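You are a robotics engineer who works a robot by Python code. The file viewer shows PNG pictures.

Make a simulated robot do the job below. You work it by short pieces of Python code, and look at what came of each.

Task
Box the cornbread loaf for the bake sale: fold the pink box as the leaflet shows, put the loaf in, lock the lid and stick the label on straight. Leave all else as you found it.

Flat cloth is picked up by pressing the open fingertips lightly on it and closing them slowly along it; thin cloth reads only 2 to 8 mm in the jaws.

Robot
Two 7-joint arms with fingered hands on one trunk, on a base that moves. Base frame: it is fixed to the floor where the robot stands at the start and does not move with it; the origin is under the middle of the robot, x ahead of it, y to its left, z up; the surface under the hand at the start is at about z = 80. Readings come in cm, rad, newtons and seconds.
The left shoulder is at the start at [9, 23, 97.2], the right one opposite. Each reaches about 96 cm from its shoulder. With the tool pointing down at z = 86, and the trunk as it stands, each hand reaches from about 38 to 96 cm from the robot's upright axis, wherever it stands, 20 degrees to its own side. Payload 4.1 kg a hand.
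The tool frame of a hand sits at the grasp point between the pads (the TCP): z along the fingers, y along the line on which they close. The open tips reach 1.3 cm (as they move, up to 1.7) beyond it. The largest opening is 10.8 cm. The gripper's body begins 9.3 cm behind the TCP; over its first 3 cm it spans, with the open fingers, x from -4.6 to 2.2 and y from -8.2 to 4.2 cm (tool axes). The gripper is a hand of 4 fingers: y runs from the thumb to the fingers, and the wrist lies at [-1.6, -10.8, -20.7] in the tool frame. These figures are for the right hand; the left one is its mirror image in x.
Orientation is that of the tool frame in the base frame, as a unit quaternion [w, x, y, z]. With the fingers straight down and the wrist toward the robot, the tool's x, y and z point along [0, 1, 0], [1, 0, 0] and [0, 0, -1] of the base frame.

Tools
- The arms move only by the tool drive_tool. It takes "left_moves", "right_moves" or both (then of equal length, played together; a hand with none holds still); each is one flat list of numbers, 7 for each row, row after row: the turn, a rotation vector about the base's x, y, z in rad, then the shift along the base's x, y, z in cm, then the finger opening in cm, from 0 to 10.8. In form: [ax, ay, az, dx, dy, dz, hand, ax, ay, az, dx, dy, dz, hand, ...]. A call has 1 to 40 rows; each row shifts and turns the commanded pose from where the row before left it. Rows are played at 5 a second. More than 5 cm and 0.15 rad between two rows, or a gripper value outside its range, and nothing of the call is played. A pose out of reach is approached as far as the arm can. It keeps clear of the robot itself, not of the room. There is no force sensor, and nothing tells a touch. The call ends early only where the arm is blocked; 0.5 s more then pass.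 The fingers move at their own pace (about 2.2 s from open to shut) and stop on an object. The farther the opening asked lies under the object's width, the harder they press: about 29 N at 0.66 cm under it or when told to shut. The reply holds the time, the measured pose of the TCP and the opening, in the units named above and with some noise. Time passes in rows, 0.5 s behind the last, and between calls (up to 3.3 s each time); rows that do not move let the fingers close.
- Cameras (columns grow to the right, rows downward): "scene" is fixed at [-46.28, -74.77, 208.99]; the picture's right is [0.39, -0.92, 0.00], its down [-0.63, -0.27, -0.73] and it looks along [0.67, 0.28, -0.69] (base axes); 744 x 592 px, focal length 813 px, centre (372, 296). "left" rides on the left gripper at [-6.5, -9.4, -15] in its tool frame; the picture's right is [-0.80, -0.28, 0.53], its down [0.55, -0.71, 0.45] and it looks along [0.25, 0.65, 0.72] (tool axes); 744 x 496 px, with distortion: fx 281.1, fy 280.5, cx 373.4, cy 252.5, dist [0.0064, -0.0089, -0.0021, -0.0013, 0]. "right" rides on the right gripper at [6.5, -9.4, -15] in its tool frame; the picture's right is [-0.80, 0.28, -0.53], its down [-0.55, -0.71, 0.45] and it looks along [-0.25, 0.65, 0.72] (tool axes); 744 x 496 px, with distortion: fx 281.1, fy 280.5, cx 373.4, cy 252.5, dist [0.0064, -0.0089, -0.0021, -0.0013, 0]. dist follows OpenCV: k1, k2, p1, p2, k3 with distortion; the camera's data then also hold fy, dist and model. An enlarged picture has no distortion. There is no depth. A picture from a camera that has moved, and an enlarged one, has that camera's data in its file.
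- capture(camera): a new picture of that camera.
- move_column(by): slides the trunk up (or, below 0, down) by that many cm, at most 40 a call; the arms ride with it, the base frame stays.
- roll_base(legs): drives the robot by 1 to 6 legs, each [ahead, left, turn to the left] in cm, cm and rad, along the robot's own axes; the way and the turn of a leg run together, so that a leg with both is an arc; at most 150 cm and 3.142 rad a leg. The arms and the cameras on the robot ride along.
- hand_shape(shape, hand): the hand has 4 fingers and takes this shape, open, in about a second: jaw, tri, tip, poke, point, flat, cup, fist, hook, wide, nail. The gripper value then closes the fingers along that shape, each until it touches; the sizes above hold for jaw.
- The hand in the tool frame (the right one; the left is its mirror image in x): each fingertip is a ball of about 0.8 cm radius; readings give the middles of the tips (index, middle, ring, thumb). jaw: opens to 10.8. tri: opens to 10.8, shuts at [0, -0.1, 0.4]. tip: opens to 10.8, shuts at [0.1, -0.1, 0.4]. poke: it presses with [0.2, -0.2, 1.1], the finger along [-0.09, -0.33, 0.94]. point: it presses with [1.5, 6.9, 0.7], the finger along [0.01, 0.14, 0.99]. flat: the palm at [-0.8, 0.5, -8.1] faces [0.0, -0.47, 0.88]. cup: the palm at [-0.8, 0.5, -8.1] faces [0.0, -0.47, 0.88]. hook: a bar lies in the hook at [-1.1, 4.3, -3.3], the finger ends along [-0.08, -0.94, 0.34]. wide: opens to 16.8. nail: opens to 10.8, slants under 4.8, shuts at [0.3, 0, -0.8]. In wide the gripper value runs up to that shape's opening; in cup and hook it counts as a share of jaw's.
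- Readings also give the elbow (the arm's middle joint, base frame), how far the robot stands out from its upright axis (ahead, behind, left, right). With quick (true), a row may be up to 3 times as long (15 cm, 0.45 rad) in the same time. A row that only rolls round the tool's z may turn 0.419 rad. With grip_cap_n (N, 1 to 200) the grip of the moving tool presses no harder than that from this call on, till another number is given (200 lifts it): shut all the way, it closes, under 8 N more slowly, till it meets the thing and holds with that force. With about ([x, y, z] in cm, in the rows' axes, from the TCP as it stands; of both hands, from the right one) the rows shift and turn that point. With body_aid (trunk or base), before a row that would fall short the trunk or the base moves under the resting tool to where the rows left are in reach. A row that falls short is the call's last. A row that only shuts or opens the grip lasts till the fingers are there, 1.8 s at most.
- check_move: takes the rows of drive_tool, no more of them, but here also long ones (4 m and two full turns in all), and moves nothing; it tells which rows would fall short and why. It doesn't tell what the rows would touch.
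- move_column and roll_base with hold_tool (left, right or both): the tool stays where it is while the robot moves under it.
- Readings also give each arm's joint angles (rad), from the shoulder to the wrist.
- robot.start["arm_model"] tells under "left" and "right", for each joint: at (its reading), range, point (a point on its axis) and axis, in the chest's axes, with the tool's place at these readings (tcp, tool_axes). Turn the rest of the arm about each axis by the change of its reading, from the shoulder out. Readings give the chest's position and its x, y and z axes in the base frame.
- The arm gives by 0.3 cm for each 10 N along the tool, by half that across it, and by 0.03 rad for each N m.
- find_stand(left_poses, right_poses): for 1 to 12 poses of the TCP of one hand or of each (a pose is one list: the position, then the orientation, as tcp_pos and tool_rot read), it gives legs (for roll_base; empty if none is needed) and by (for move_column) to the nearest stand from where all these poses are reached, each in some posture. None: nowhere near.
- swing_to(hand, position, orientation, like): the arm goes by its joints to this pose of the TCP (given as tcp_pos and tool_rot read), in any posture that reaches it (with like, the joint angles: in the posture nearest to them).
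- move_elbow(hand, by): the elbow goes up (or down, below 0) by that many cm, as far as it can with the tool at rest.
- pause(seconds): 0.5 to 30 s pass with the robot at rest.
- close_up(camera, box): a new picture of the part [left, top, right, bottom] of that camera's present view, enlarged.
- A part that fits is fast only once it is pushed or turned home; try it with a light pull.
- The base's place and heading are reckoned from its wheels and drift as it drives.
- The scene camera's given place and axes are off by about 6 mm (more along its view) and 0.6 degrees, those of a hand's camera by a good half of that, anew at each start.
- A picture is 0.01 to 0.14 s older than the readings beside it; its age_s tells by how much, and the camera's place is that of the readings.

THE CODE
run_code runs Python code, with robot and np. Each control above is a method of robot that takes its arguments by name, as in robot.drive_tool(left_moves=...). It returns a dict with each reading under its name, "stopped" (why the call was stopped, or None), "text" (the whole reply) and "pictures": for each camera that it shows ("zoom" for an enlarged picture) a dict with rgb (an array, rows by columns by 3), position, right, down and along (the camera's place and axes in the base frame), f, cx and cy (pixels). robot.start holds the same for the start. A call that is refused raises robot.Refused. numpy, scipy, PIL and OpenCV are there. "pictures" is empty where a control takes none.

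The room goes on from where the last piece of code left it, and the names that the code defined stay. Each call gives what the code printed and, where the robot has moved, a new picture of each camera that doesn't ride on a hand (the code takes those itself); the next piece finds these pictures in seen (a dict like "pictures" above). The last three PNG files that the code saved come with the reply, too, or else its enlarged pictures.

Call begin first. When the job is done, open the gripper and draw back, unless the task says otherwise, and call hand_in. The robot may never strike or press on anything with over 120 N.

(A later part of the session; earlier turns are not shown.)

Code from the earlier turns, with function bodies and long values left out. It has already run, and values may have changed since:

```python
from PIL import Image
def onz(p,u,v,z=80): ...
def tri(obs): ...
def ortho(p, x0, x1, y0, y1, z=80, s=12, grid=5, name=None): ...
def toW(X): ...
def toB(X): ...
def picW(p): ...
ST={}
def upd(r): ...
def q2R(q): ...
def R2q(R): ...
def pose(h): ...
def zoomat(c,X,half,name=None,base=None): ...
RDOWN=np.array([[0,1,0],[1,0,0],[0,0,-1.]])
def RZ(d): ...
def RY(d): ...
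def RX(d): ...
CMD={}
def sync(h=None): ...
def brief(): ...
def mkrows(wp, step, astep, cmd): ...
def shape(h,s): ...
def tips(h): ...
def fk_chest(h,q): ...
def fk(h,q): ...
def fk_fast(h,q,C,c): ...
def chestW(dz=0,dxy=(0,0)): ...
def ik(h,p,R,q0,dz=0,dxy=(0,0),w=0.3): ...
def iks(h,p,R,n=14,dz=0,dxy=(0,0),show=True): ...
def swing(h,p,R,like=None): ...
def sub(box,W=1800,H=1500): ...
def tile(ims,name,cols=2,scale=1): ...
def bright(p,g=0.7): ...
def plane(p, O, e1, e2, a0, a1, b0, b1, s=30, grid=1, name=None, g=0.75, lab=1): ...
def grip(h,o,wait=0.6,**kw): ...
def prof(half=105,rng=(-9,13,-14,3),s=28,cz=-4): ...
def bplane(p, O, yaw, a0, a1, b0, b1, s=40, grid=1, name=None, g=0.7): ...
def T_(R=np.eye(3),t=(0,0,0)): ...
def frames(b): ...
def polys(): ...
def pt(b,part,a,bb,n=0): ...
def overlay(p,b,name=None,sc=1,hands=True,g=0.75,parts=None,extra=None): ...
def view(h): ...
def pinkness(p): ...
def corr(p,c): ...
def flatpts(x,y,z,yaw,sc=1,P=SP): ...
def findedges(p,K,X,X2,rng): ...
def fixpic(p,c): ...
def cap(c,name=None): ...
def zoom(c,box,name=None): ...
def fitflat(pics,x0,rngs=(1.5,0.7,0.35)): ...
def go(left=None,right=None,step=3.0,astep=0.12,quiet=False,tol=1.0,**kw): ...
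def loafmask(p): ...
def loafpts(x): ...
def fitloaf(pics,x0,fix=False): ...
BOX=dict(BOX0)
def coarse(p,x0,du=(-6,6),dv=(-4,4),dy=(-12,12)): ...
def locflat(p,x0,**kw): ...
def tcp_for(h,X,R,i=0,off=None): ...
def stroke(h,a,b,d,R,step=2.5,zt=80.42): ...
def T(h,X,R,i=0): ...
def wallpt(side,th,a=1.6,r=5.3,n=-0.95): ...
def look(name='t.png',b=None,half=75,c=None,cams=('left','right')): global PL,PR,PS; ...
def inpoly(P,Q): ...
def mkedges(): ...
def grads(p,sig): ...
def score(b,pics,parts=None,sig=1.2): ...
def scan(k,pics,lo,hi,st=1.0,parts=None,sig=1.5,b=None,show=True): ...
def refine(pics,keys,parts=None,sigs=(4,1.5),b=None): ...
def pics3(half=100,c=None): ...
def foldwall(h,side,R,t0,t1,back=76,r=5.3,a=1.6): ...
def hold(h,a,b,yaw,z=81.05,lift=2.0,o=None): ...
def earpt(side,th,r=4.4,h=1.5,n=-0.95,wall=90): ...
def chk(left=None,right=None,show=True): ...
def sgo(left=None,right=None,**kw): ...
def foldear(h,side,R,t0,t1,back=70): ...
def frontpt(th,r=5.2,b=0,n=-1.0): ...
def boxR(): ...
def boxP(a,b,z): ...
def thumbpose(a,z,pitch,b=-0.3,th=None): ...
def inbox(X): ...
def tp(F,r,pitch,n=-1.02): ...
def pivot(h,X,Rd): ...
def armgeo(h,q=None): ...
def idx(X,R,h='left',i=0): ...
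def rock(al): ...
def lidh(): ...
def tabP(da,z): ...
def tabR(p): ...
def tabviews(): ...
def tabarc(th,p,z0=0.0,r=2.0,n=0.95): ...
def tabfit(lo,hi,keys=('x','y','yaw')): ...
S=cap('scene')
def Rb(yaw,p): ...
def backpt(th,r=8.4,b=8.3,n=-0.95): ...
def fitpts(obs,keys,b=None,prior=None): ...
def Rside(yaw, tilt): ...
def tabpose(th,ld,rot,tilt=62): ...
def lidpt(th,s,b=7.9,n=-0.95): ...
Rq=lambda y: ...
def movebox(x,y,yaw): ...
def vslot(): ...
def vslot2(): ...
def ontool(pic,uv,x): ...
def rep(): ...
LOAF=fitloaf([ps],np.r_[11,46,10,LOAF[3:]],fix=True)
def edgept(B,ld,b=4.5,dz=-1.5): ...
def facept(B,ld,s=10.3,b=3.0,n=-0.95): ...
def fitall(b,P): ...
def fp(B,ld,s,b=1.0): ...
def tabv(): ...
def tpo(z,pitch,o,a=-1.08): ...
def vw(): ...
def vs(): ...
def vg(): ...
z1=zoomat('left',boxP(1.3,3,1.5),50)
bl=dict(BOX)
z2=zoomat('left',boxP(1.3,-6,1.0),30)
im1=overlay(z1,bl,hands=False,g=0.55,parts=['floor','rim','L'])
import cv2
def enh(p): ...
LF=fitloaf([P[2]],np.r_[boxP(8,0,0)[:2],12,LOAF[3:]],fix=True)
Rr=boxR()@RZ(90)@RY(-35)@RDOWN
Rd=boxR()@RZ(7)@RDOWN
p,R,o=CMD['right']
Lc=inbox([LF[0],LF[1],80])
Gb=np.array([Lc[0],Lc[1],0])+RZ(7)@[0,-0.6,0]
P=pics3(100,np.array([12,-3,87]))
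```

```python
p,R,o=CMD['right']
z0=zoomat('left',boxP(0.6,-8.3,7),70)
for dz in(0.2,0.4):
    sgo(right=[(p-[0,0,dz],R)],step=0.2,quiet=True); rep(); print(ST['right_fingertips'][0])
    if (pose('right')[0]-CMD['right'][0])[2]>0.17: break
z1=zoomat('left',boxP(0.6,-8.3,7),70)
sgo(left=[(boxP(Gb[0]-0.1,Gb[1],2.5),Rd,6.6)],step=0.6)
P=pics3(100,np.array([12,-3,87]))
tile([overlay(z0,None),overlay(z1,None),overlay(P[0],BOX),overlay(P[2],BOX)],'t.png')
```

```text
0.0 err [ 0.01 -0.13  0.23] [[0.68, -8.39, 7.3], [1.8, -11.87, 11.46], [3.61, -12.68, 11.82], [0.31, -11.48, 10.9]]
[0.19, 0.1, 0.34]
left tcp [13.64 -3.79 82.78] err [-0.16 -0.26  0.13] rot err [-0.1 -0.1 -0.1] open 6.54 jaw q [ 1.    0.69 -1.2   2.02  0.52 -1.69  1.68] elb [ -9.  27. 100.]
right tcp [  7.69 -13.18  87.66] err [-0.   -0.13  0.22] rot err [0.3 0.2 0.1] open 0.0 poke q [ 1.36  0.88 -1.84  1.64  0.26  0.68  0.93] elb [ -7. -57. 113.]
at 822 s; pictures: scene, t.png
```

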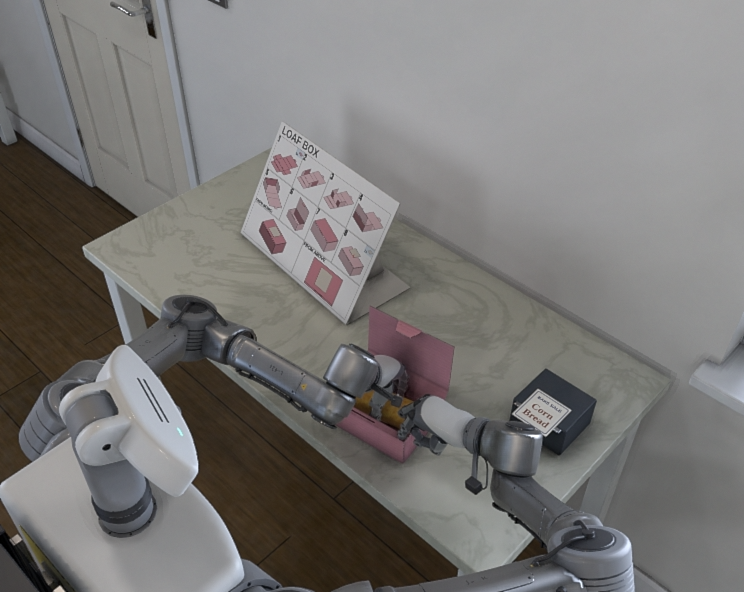

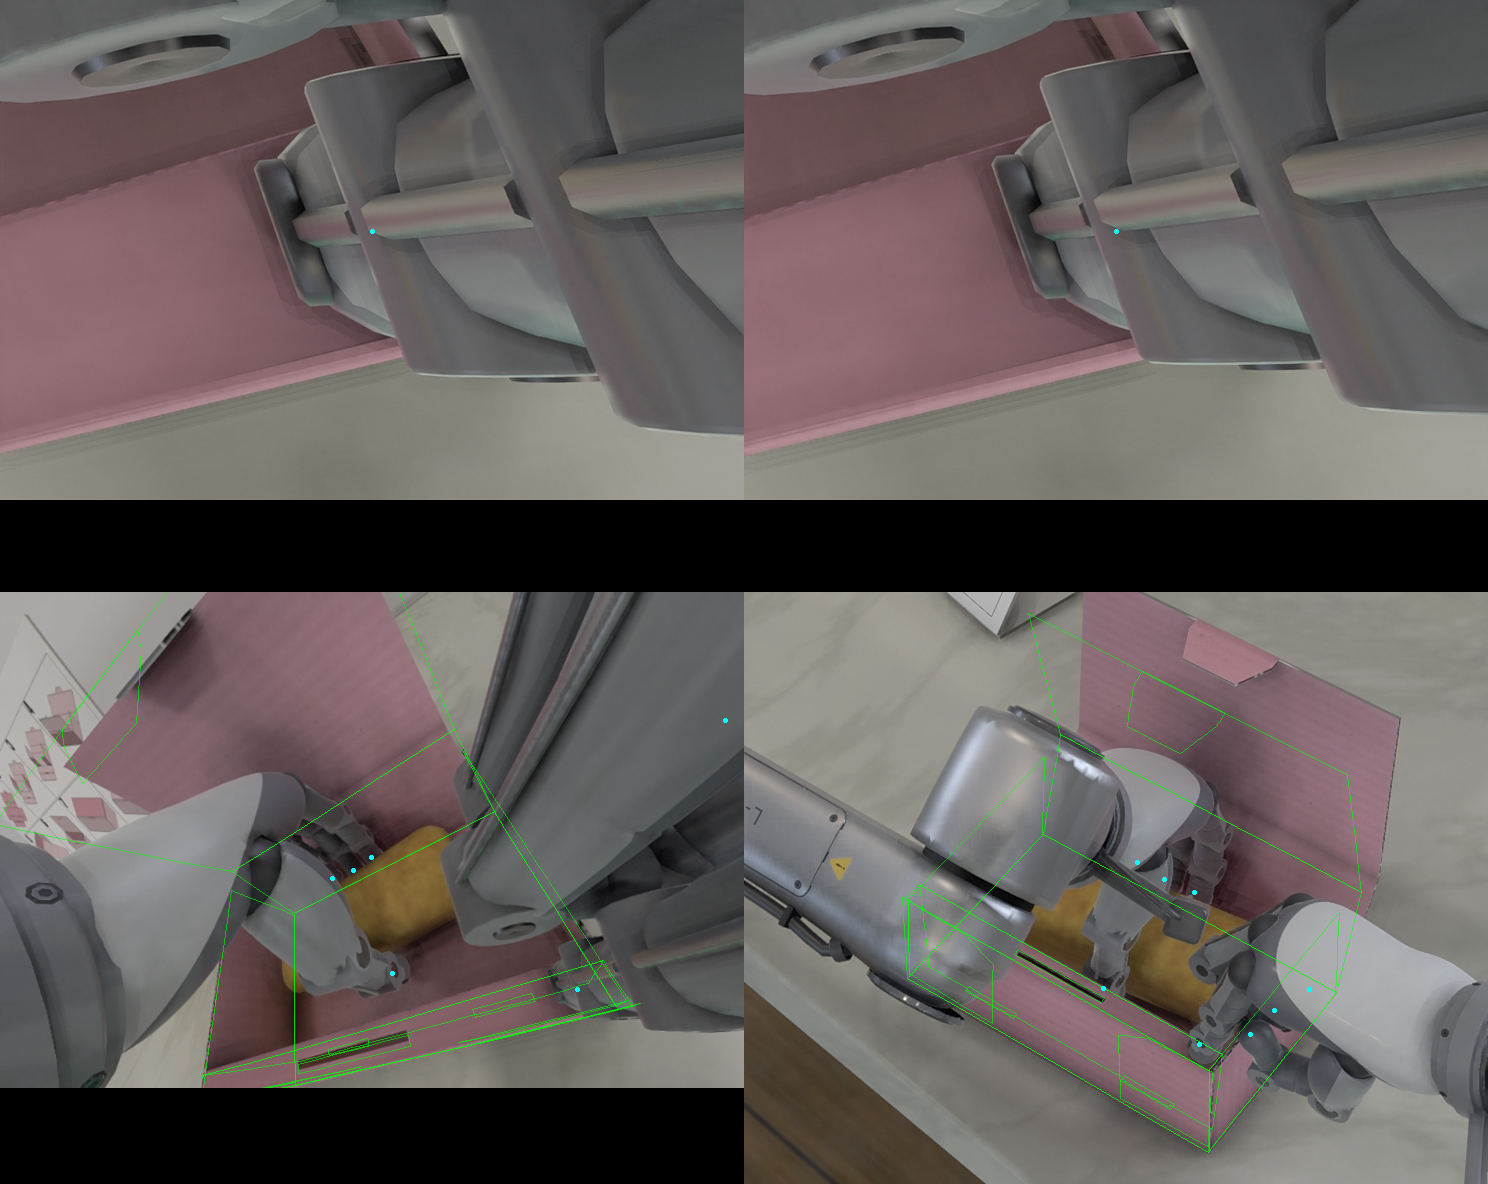

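```python
grip('left',3.0,wait=1.2,grip_cap_n=8)
R0=boxR()@RDOWN
sgo(left=[(boxP(8.1,0,3.3),Rd),(boxP(6.9,-0.1,5.5),R0),(boxP(6.5,-0.1,9.8),R0)],step=0.8)
upd(robot.pause(seconds=1.0))
P=pics3(100,np.array([12,-3,88]))
tile([overlay(p,BOX) for p in P],'t.png')
```

```text
left open 4.81 [[-0.77, 3.14, 0.44], [0.99, 3.15, 0.41], [2.71, 3.2, -0.04], [0.29, -3.48, 0.3]]
left tcp [12.   -4.18 89.99] err [ 0.02 -0.33  0.04] rot err [ 0.1 -0.1 -0.1] open 4.81 jaw q [ 1.08  0.75 -1.12  2.16  0.65 -1.74  1.61] elb [ -9.  28. 104.]
right tcp [  7.78 -13.1   87.54] err [ 0.09 -0.05  0.1 ] rot err [0.3 0.4 0.1] open 0.0 poke q [ 1.36  0.88 -1.84  1.64  0.26  0.68  0.93] elb [ -7. -57. 113.]
at 828 s; pictures: scene, t.png
```

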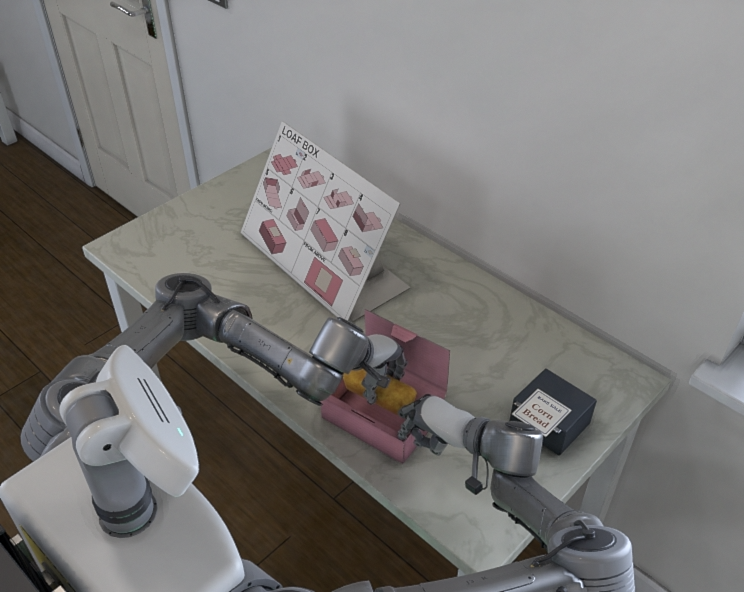

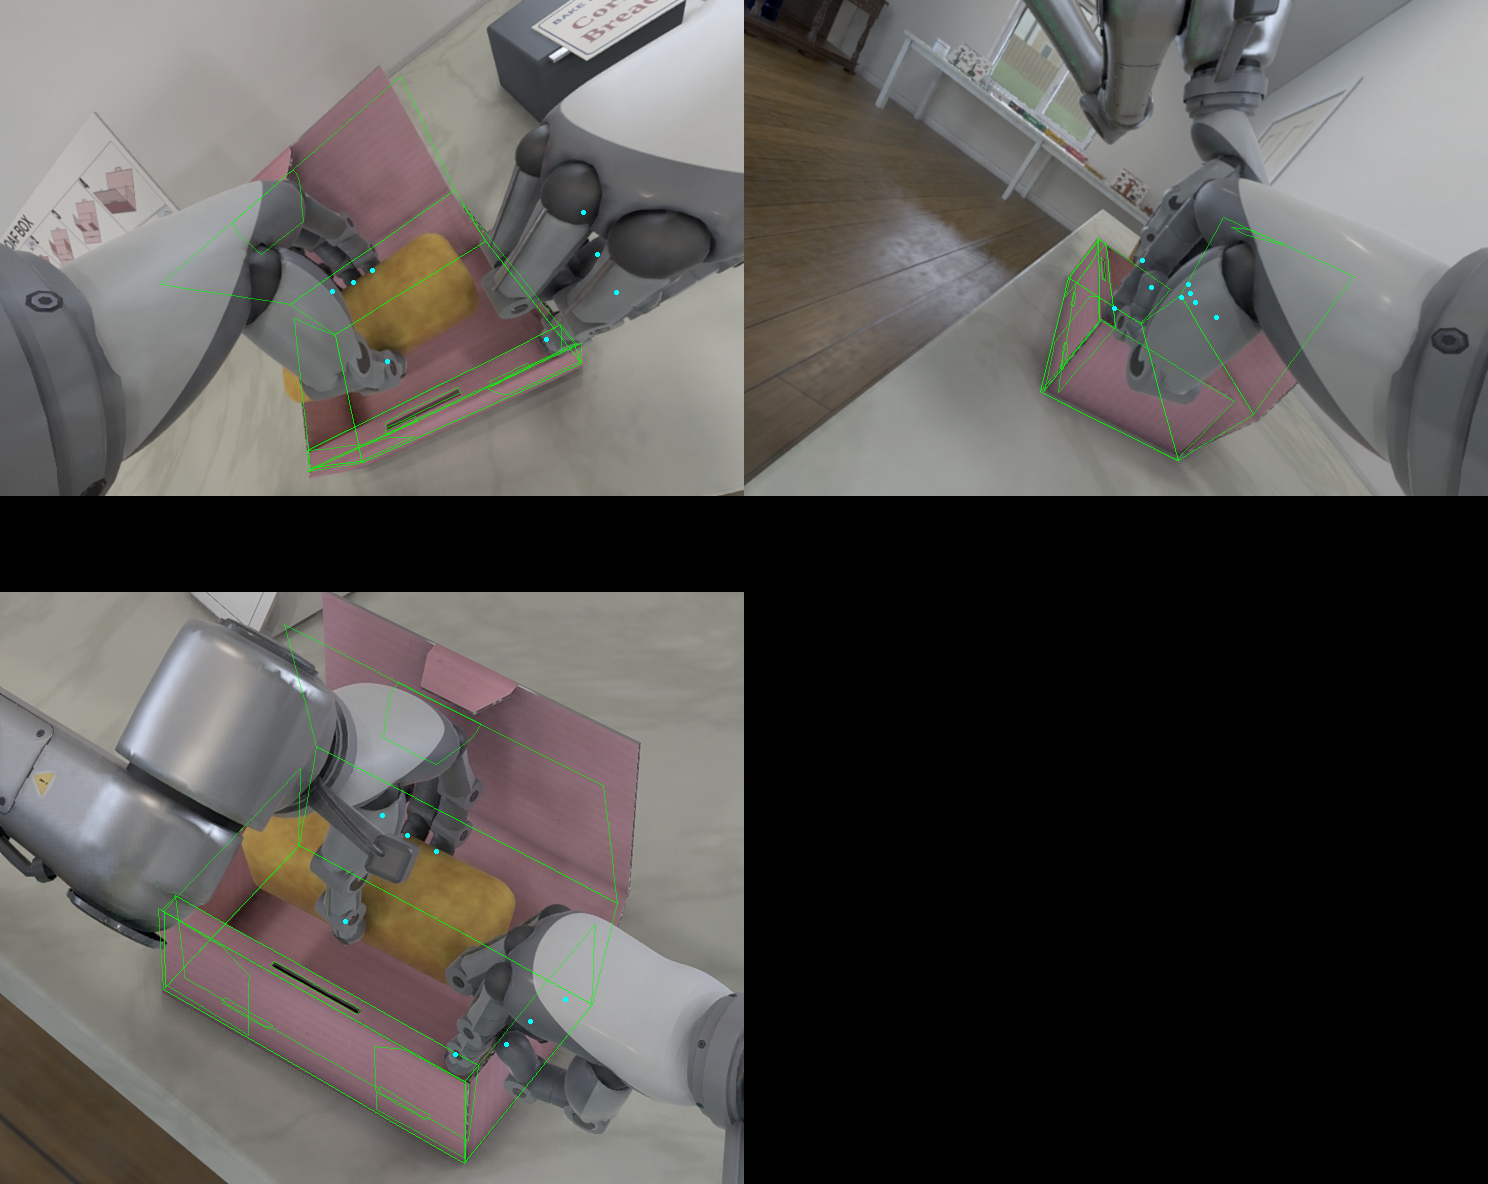

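```python
sgo(left=[(boxP(7.0,-0.2,6.5),R0),(boxP(7.35,-0.2,3.3),R0)],step=1.0,quiet=True)
sgo(left=[(boxP(7.35,-0.2,2.45),R0)],step=0.3)
grip('left',6.0,wait=1.0)
sgo(left=[(boxP(7.3,-0.1,3.6),R0),(boxP(7.0,0,5.8),R0),(boxP(6.2,1.5,8.2),R0),(boxP(4.0,6,10.5),R0),(boxP(4,14,12.5),boxR()@RZ(-35)@RDOWN),(boxP(7,18,12),boxR()@RZ(-75)@RDOWN)],step=1.5,quiet=True)
p,R,o=CMD['right']
sgo(right=[(p+[0,0,1.0],R),(p+[0,0,3]+boxR()@[0,-3,0],R),(boxP(7.1,-18.5,7),boxR()@RZ(90)@RY(-5)@RDOWN)],step=1.2,quiet=True)
P=pics3(100,np.array([12,-3,88]))
refine(P,['x','y','yaw'],parts=['floor','L','R','F','rim'],sigs=(3,1.2)); refine(P,['F','L','R'],parts=['F','rim','L','R'],sigs=(2,1.2)); scan('B',P,50,85,1); refine(P,['B','lid','tab'],sigs=(4,2,1.2))
tile([overlay(p,BOX) for p in P]+[overlay(zoomat('left',boxP(3,2,3),90),None,hands=False)],'t.png')
```

```text
left tcp [12.82 -4.05 82.76] err [-0.02 -0.22  0.16] rot err [ 0.1  0.1 -0.1] open 4.84 jaw q [ 0.98  0.72 -1.21  2.06  0.51 -1.62  1.6 ] elb [-10.  28. 100.]
right tcp [  7.79 -13.09  87.53] err [ 0.09 -0.04  0.09] rot err [0.3 0.4 0.1] open 0.0 poke q [ 1.36  0.88 -1.84  1.64  0.26  0.68  0.93] elb [ -7. -57. 113.]
left open 5.96 [[-0.85, 3.65, 0.4], [0.88, 3.73, 0.38], [2.75, 3.83, 0.03], [0.34, -3.84, 0.31]]
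{'x': 5.5, 'y': -4.84, 'yaw': 9.77}
{'F': 91.27, 'L': 91.83, 'R': 92.0}
B 65.0 peak/median 1.57
{'B': 62.03, 'lid': 31.63, 'tab': 90.12}
at 842 s; pictures: scene, t.png
```

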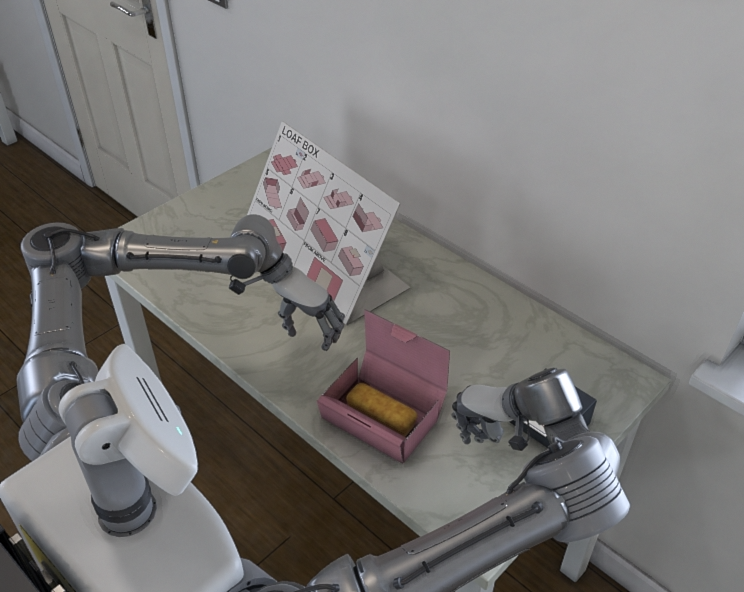

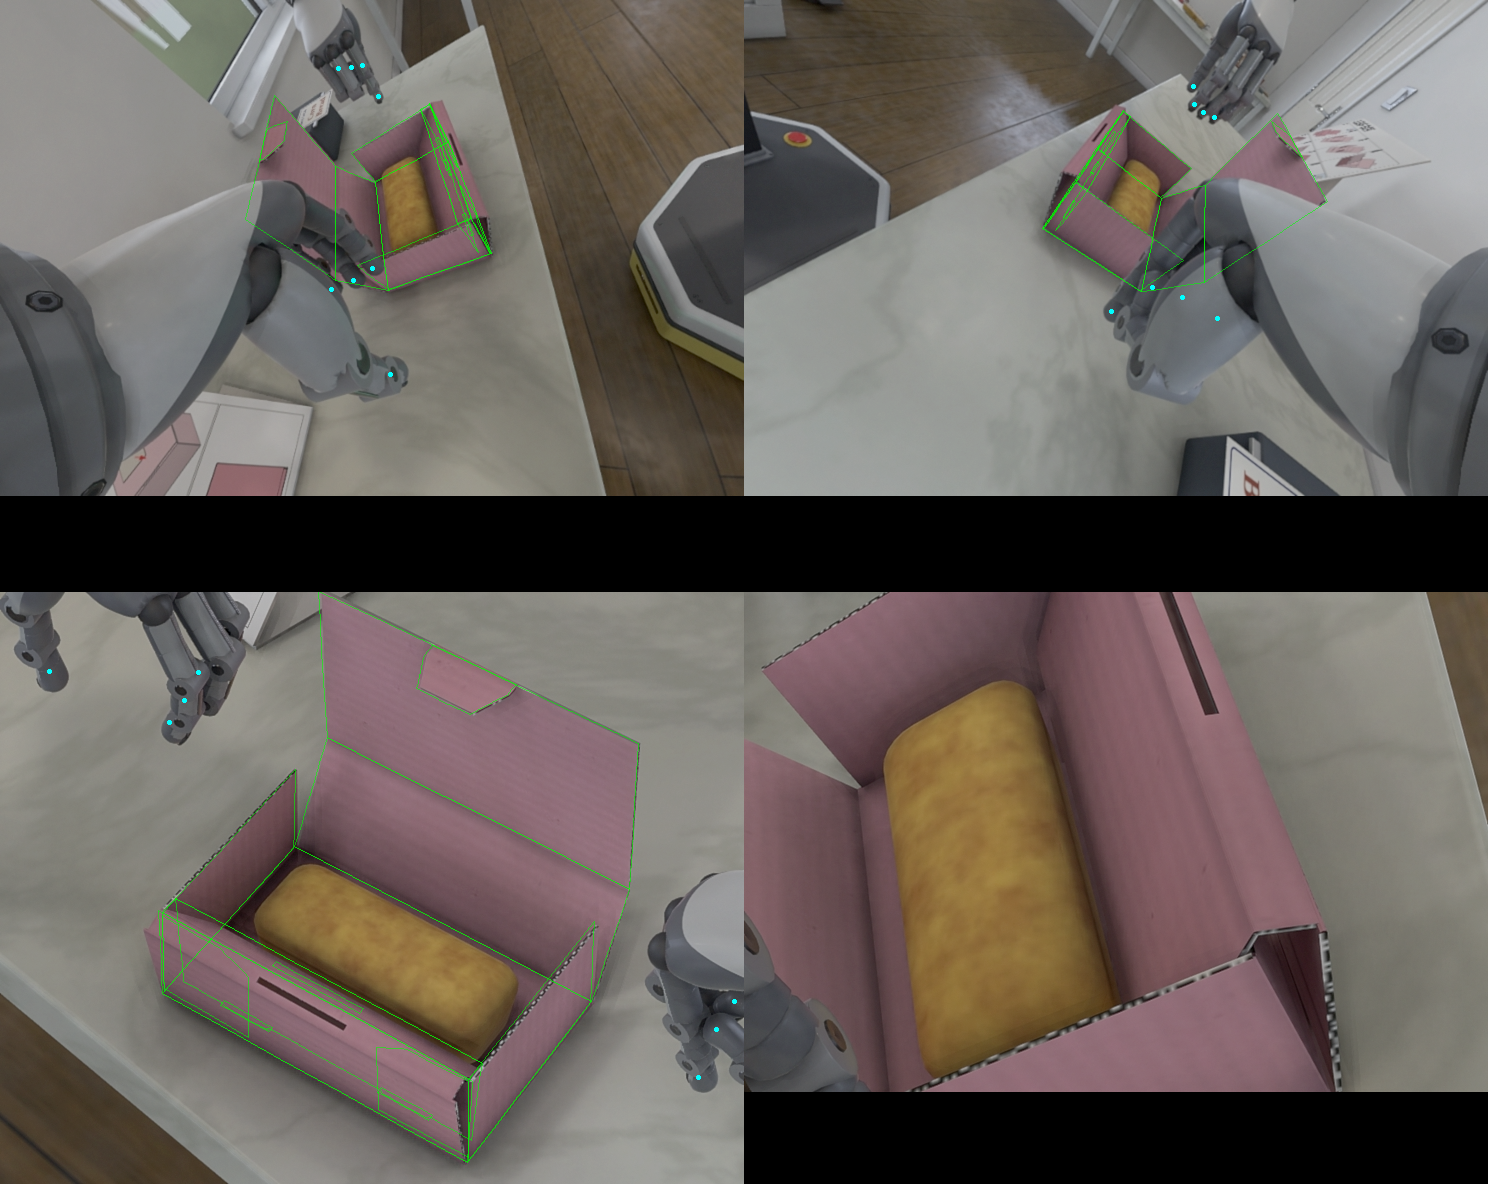

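```python
BOX.update(F=80,rim=68,inn=84)
refine(P,['x','y','yaw'],parts=['floor','L','R','B','lid'],sigs=(2,1.2)); refine(P,['F'],parts=['F','rim'],sigs=(3,1.2))
shape('left','tri'); grip('left',1.2,wait=1.2,grip_cap_n=8)
Rl=boxR()@RZ(-90)@RDOWN
sgo(left=[(boxP(7.3,12,10.5),Rl),(boxP(7.5,6.5,9.0),Rl),(boxP(7.5,4.0,7),Rl),(boxP(7.5,4.0,5.7),Rl)],step=1.3,quiet=True)
e0=(pose('left')[0]-CMD['left'][0])[2]
for z in(5.35,5.15,4.95,4.8):
    sgo(left=[(boxP(7.5,4.0,z),Rl)],step=0.2,quiet=True); e=(pose('left')[0]-CMD['left'][0])[2]; print(z,round(e,2),round(e0,2),inbox(tips('left'))[[0,1,3],2].round(2))
    if e-e0>0.17: break
sgo(right=[(boxP(5,-19,13),boxR()@RZ(80)@RY(-10)@RDOWN)],quiet=True)
shape('right','tri'); grip('right',3.4,wait=1.0,grip_cap_n=10)
def tpo(z,pitch,o,a=-1.08):
    P,R=thumbpose(a,z,pitch,b=-2.4,th=[-0.3,-(o/2+0.78),0.27]); return (P,R,o)
sgo(right=[(boxP(0,-13,14),boxR()@RZ(35)@RY(-12)@RDOWN),tpo(9.5,15,3.4,a=-2.8)],step=2.5)
P=pics3(100,np.array([10,-3,87])); refine(P,['x','y','yaw'],parts=['floor','L','R','B','lid'],sigs=(2,1.2))
tile([overlay(p,BOX) for p in P],'t.png')
```

```text
{'x': 5.45, 'y': -4.8, 'yaw': 9.43}
{'F': 80.46}
left tri 10.46 [[-0.87, 5.79, 0.46], [0.87, 6.1, 0.43], [2.65, -0.83, -5.67], [0.71, -6.16, 0.22]]
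left open 1.16 [[-0.95, 1.23, 0.41], [0.88, 1.41, 0.41], [2.73, -0.74, -5.94], [-0.01, -1.39, 0.31]]
5.35 -0.01 -0.02 [4.93 4.93 5.03]
5.15 0.15 -0.02 [4.89 4.89 4.99]
right tri 10.35 [[0.77, 5.65, 0.52], [-1.04, 5.9, 0.36], [-2.72, -0.78, -5.84], [-0.73, -5.63, 0.28]]
right open 3.16 [[0.88, 2.43, 0.53], [-0.88, 2.43, 0.29], [-2.57, -0.78, -6.03], [-0.18, -2.54, 0.24]]
left tcp [12.12 -0.06 85.47] err [-0.07 -0.44  0.17] rot err [-0.2  0.2  0.1] open 1.15 tri q [ 1.06  0.99 -1.04  1.89  1.63 -0.99 -0.4 ] elb [-12.  36. 108.]
right tcp [ 5.36 -6.79 90.62] err [0.04 0.16 0.07] rot err [0.2 0.1 0.1] open 3.16 tri q [ 1.8   0.52 -1.95  2.26  0.53 -1.4   2.29] elb [ -3. -40. 125.]
{'x': 5.56, 'y': -4.53, 'yaw': 8.84}
at 860 s; pictures: scene, t.png
```

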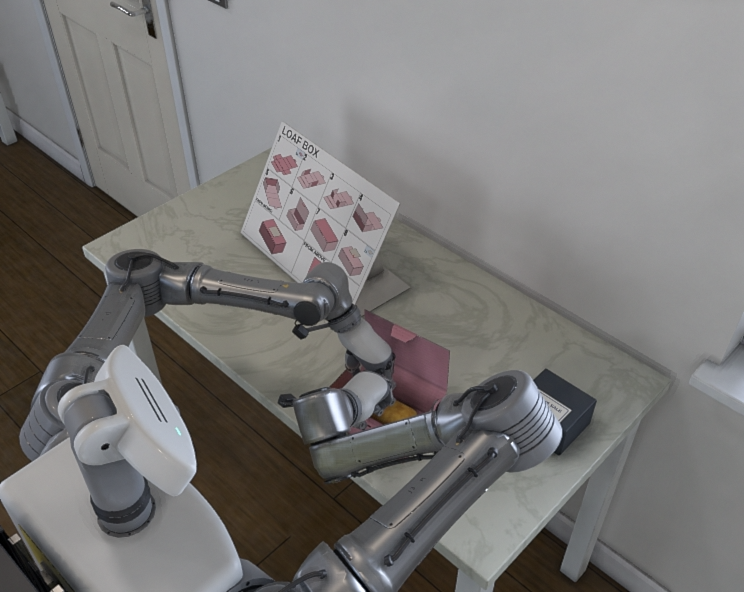

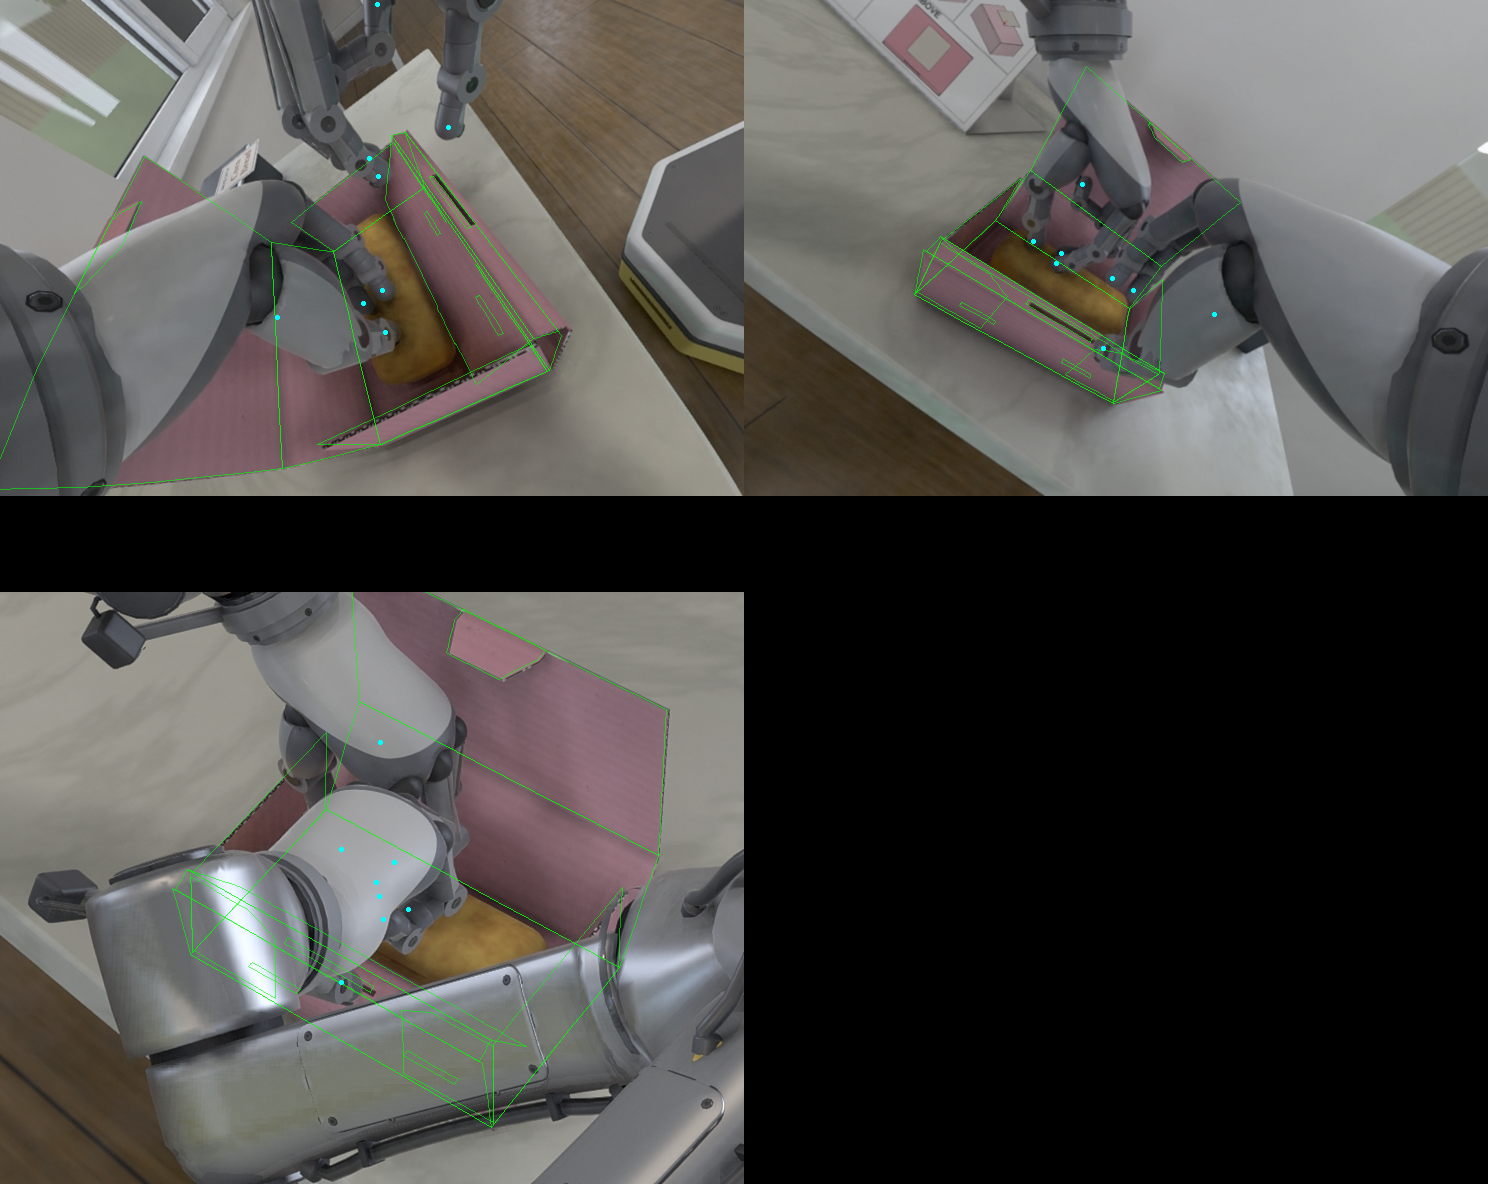

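```python
import linecache
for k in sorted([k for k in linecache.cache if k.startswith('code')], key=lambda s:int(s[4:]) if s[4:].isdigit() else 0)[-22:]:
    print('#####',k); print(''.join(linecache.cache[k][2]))
P=pics3(100)
tile([overlay(p,None,hands=False) for p in P]+[vw()],'t.png')
brief()
```

```text
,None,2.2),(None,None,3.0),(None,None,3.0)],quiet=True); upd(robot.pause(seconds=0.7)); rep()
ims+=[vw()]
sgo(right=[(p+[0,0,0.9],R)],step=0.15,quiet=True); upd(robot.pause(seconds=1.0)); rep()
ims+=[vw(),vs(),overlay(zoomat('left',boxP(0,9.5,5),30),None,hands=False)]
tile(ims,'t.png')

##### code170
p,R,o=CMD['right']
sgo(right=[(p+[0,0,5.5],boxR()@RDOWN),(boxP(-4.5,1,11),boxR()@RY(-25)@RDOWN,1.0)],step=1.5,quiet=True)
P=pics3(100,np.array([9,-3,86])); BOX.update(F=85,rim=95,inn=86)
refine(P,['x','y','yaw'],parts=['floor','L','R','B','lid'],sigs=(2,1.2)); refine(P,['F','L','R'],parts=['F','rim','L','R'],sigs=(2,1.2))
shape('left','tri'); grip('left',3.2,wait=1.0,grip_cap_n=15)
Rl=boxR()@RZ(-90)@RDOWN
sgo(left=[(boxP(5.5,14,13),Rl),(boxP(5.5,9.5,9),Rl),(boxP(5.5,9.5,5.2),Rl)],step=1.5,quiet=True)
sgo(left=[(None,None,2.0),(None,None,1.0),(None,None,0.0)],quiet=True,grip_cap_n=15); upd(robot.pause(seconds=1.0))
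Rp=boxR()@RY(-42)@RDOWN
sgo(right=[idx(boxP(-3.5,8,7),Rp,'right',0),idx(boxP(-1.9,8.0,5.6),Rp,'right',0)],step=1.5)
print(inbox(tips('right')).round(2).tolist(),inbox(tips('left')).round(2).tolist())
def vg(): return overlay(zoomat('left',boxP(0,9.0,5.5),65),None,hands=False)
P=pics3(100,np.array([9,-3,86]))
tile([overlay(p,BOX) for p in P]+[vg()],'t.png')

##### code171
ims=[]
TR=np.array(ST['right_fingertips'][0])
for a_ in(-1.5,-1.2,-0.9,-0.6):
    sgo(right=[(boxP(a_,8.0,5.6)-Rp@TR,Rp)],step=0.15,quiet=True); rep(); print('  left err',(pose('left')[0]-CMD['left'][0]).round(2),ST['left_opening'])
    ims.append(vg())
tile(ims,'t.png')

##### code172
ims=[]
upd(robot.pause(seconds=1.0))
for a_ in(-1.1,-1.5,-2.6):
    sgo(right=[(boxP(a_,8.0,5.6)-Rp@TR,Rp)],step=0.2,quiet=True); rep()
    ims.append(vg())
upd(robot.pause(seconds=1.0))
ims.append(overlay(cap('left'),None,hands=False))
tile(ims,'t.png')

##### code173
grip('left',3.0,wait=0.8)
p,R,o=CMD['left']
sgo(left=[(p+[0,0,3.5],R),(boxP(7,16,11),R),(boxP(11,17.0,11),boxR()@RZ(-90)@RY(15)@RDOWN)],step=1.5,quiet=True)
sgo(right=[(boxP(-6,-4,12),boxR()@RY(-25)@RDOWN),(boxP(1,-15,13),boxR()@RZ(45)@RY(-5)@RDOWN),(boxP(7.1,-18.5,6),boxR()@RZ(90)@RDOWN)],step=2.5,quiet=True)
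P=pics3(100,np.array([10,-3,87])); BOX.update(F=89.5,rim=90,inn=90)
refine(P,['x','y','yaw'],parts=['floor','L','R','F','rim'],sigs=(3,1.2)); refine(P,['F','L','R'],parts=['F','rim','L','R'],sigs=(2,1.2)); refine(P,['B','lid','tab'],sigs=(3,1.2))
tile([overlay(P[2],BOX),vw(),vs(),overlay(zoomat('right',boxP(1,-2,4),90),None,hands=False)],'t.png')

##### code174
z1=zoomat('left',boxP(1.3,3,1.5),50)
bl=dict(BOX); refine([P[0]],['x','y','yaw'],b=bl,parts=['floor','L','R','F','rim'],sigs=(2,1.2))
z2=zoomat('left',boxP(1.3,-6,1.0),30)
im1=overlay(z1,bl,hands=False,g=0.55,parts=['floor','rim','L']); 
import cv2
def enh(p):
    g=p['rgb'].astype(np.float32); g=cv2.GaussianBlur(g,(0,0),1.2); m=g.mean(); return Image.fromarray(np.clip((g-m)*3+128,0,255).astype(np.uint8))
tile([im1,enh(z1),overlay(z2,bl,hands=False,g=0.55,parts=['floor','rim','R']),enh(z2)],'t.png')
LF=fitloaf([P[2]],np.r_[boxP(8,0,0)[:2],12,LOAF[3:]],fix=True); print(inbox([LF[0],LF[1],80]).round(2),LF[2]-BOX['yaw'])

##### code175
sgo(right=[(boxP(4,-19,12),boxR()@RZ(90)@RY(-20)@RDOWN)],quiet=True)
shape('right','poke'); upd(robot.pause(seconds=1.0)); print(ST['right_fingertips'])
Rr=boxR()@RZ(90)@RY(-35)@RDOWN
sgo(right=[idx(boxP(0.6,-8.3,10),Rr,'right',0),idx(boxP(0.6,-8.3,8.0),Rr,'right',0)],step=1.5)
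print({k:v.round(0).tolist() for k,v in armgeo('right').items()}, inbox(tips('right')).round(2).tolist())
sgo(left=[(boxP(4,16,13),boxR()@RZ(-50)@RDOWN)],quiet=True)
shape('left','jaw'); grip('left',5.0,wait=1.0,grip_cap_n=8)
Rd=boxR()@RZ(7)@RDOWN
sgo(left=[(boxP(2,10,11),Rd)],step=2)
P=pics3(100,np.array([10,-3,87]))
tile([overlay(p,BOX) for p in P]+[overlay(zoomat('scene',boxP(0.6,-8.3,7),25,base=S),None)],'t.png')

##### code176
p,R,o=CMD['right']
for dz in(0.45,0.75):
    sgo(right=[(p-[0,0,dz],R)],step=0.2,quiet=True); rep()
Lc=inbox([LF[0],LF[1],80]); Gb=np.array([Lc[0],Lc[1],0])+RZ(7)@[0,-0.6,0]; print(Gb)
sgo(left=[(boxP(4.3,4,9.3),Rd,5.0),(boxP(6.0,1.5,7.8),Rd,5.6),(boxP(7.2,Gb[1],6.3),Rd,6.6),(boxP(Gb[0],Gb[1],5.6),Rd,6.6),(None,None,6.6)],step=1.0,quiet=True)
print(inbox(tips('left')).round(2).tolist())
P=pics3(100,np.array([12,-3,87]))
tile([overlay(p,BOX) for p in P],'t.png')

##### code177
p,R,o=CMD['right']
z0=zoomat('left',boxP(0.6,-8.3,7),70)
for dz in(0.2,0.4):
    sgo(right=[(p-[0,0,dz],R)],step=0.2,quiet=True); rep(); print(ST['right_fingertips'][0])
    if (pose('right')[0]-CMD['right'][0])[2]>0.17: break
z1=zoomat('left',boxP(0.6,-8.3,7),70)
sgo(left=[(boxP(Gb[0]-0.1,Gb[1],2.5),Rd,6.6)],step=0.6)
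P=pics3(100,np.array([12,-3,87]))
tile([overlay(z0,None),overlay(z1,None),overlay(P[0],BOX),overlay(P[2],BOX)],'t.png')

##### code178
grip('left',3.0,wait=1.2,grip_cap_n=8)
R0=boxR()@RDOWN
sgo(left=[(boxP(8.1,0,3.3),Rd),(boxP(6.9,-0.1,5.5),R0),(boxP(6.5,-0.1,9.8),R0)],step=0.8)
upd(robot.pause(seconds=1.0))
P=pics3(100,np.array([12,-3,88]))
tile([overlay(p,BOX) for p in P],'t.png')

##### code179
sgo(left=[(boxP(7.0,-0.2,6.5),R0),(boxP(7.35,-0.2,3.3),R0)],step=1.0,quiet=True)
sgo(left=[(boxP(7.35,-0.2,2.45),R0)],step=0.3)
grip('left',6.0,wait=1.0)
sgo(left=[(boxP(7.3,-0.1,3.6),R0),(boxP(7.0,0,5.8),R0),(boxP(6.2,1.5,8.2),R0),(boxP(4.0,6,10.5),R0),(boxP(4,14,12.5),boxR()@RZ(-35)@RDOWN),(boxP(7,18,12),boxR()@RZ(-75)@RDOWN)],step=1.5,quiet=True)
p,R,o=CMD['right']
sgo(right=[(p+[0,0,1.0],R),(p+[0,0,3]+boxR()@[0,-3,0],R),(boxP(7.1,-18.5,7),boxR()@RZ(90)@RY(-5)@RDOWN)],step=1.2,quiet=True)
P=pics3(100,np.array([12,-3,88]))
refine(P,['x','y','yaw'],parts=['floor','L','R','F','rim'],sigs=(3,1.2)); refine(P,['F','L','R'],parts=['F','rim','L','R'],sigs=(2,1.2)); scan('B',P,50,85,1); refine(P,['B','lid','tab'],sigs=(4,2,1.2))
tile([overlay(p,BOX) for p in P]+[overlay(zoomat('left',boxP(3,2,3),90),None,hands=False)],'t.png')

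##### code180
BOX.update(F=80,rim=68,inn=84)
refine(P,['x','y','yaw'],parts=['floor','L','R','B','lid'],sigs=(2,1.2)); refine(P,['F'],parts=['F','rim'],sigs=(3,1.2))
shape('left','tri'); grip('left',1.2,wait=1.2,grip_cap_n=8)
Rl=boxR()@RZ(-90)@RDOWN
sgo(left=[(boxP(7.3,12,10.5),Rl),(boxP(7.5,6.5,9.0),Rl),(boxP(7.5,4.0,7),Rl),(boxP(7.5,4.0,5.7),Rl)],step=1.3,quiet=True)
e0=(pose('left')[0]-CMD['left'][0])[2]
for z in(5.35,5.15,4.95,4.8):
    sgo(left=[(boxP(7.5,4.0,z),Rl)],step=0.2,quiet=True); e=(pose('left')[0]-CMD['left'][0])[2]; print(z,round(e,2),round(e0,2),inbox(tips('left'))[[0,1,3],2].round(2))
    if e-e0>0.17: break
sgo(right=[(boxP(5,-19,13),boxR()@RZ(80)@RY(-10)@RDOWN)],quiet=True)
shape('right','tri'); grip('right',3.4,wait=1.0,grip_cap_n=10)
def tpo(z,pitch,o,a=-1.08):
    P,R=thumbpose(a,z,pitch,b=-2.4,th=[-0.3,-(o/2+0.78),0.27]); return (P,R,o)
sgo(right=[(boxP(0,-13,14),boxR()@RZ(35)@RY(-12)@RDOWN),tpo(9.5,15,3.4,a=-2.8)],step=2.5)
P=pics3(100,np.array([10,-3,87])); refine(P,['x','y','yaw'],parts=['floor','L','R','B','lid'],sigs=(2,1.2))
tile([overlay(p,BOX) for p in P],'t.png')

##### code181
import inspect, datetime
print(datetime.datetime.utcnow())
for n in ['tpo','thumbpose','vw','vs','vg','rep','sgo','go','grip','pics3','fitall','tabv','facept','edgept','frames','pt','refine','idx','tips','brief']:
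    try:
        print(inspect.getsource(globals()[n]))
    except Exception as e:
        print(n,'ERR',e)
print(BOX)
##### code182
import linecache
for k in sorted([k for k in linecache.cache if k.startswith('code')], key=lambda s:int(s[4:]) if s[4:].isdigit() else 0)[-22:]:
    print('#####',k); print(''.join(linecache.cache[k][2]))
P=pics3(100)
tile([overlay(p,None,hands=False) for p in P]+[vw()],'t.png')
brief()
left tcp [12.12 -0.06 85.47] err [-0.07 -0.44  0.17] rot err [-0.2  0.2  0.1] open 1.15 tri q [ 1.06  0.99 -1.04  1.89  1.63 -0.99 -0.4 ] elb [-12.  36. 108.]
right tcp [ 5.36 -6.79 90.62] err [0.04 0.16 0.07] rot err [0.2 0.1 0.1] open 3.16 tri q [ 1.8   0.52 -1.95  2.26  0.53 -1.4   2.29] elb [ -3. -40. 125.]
at 860 s; pictures: t.png
```

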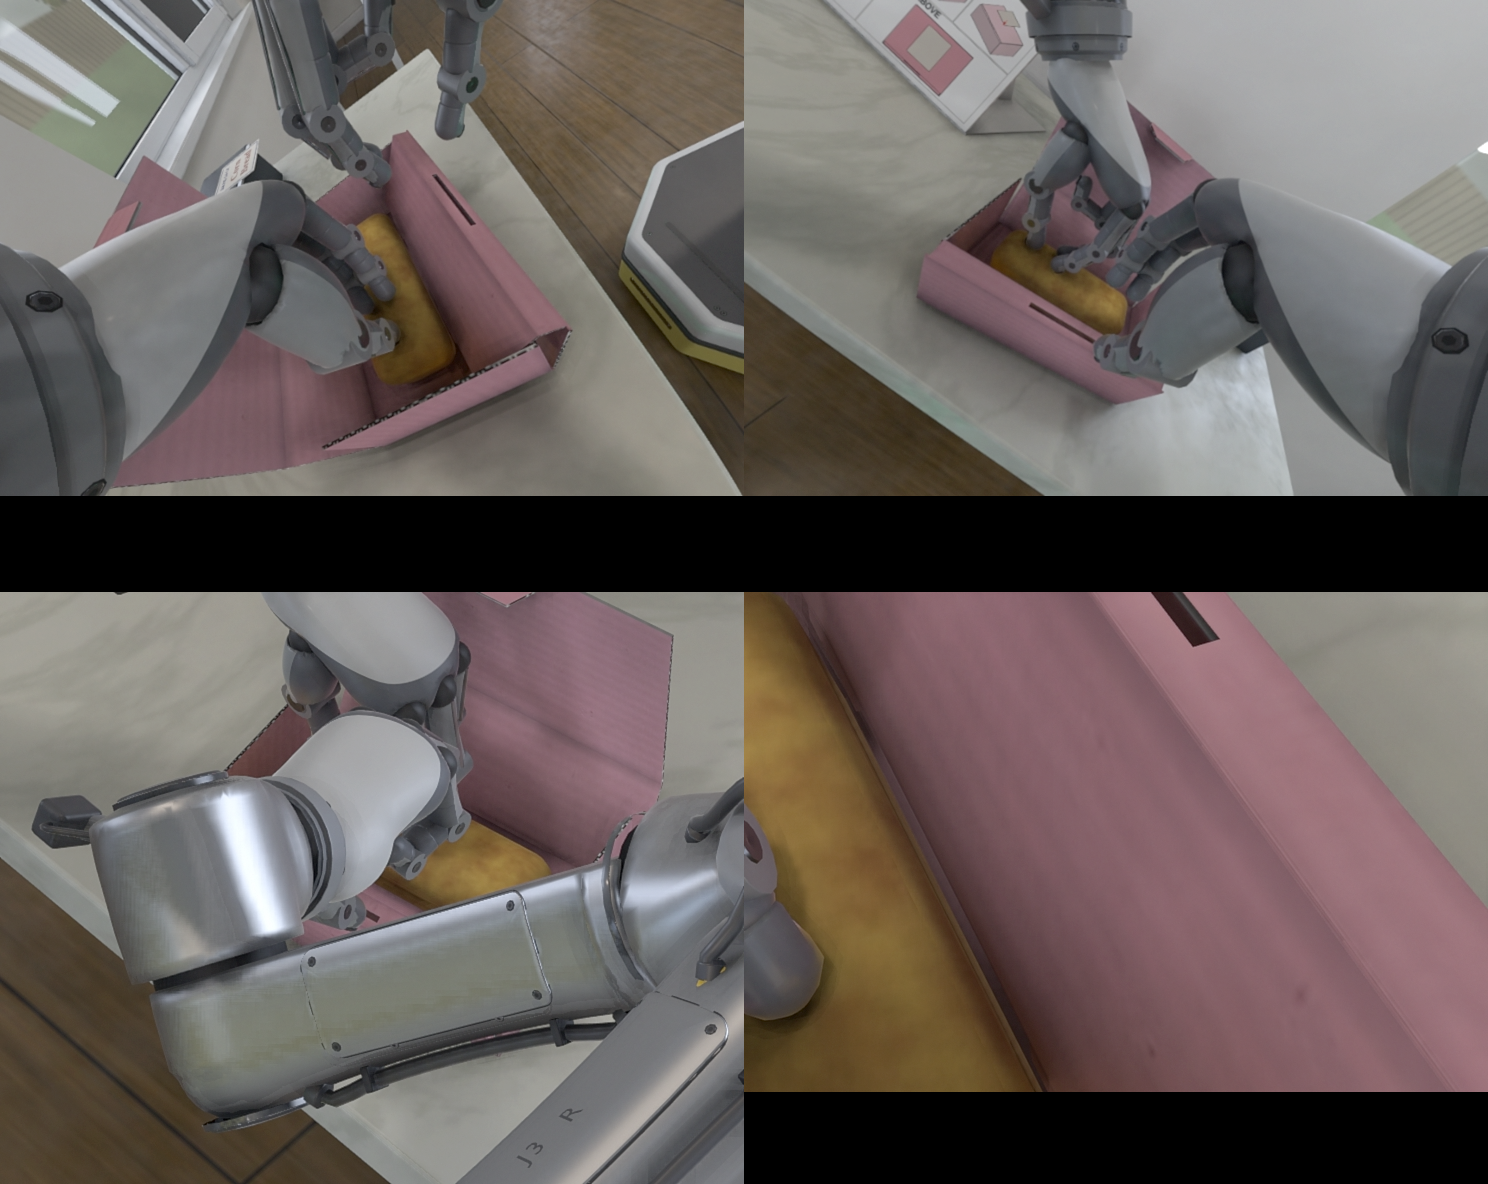

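```python
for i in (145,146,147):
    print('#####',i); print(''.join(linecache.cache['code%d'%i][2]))
ims=[]
sgo(right=[tpo(6.2,10,3.4,a=-2.35)],step=0.7,astep=0.05,quiet=True); rep()
ims+=[overlay(cap('left'),None,hands=False)]
sgo(right=[tpo(4.9,5,3.4,a=-2.0)],step=0.5,astep=0.05,quiet=True); rep()
ims+=[overlay(zoomat('left',boxP(1.3,0,4),110),None,hands=False)]
tile(ims,'t.png')
```

```text
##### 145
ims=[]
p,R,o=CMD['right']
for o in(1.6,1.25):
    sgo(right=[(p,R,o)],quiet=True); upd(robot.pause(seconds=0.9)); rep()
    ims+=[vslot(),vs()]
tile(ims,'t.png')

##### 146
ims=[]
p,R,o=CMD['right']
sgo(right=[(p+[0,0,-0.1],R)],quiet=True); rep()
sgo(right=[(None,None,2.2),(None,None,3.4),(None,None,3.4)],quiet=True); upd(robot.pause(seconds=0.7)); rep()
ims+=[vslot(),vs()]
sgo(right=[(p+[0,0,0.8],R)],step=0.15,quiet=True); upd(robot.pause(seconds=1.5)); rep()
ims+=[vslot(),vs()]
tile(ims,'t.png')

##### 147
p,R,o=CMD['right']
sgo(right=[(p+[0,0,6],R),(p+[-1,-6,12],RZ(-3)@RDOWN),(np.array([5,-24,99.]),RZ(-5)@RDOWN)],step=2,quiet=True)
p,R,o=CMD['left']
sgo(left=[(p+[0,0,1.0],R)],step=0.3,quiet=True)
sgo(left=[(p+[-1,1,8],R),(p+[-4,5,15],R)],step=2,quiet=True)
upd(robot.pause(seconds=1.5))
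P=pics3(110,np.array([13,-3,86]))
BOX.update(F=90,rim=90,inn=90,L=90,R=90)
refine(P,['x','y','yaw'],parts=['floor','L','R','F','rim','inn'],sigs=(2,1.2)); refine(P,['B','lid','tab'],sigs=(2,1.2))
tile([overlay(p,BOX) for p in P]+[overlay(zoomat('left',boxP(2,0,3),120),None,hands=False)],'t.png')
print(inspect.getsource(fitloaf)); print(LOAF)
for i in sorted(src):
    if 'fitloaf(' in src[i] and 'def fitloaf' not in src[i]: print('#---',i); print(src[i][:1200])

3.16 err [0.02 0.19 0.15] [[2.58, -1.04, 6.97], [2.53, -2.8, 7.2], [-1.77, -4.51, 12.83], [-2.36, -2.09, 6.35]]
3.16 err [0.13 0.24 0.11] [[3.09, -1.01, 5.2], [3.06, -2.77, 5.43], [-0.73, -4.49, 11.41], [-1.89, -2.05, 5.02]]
at 863 s; pictures: scene, t.png
```

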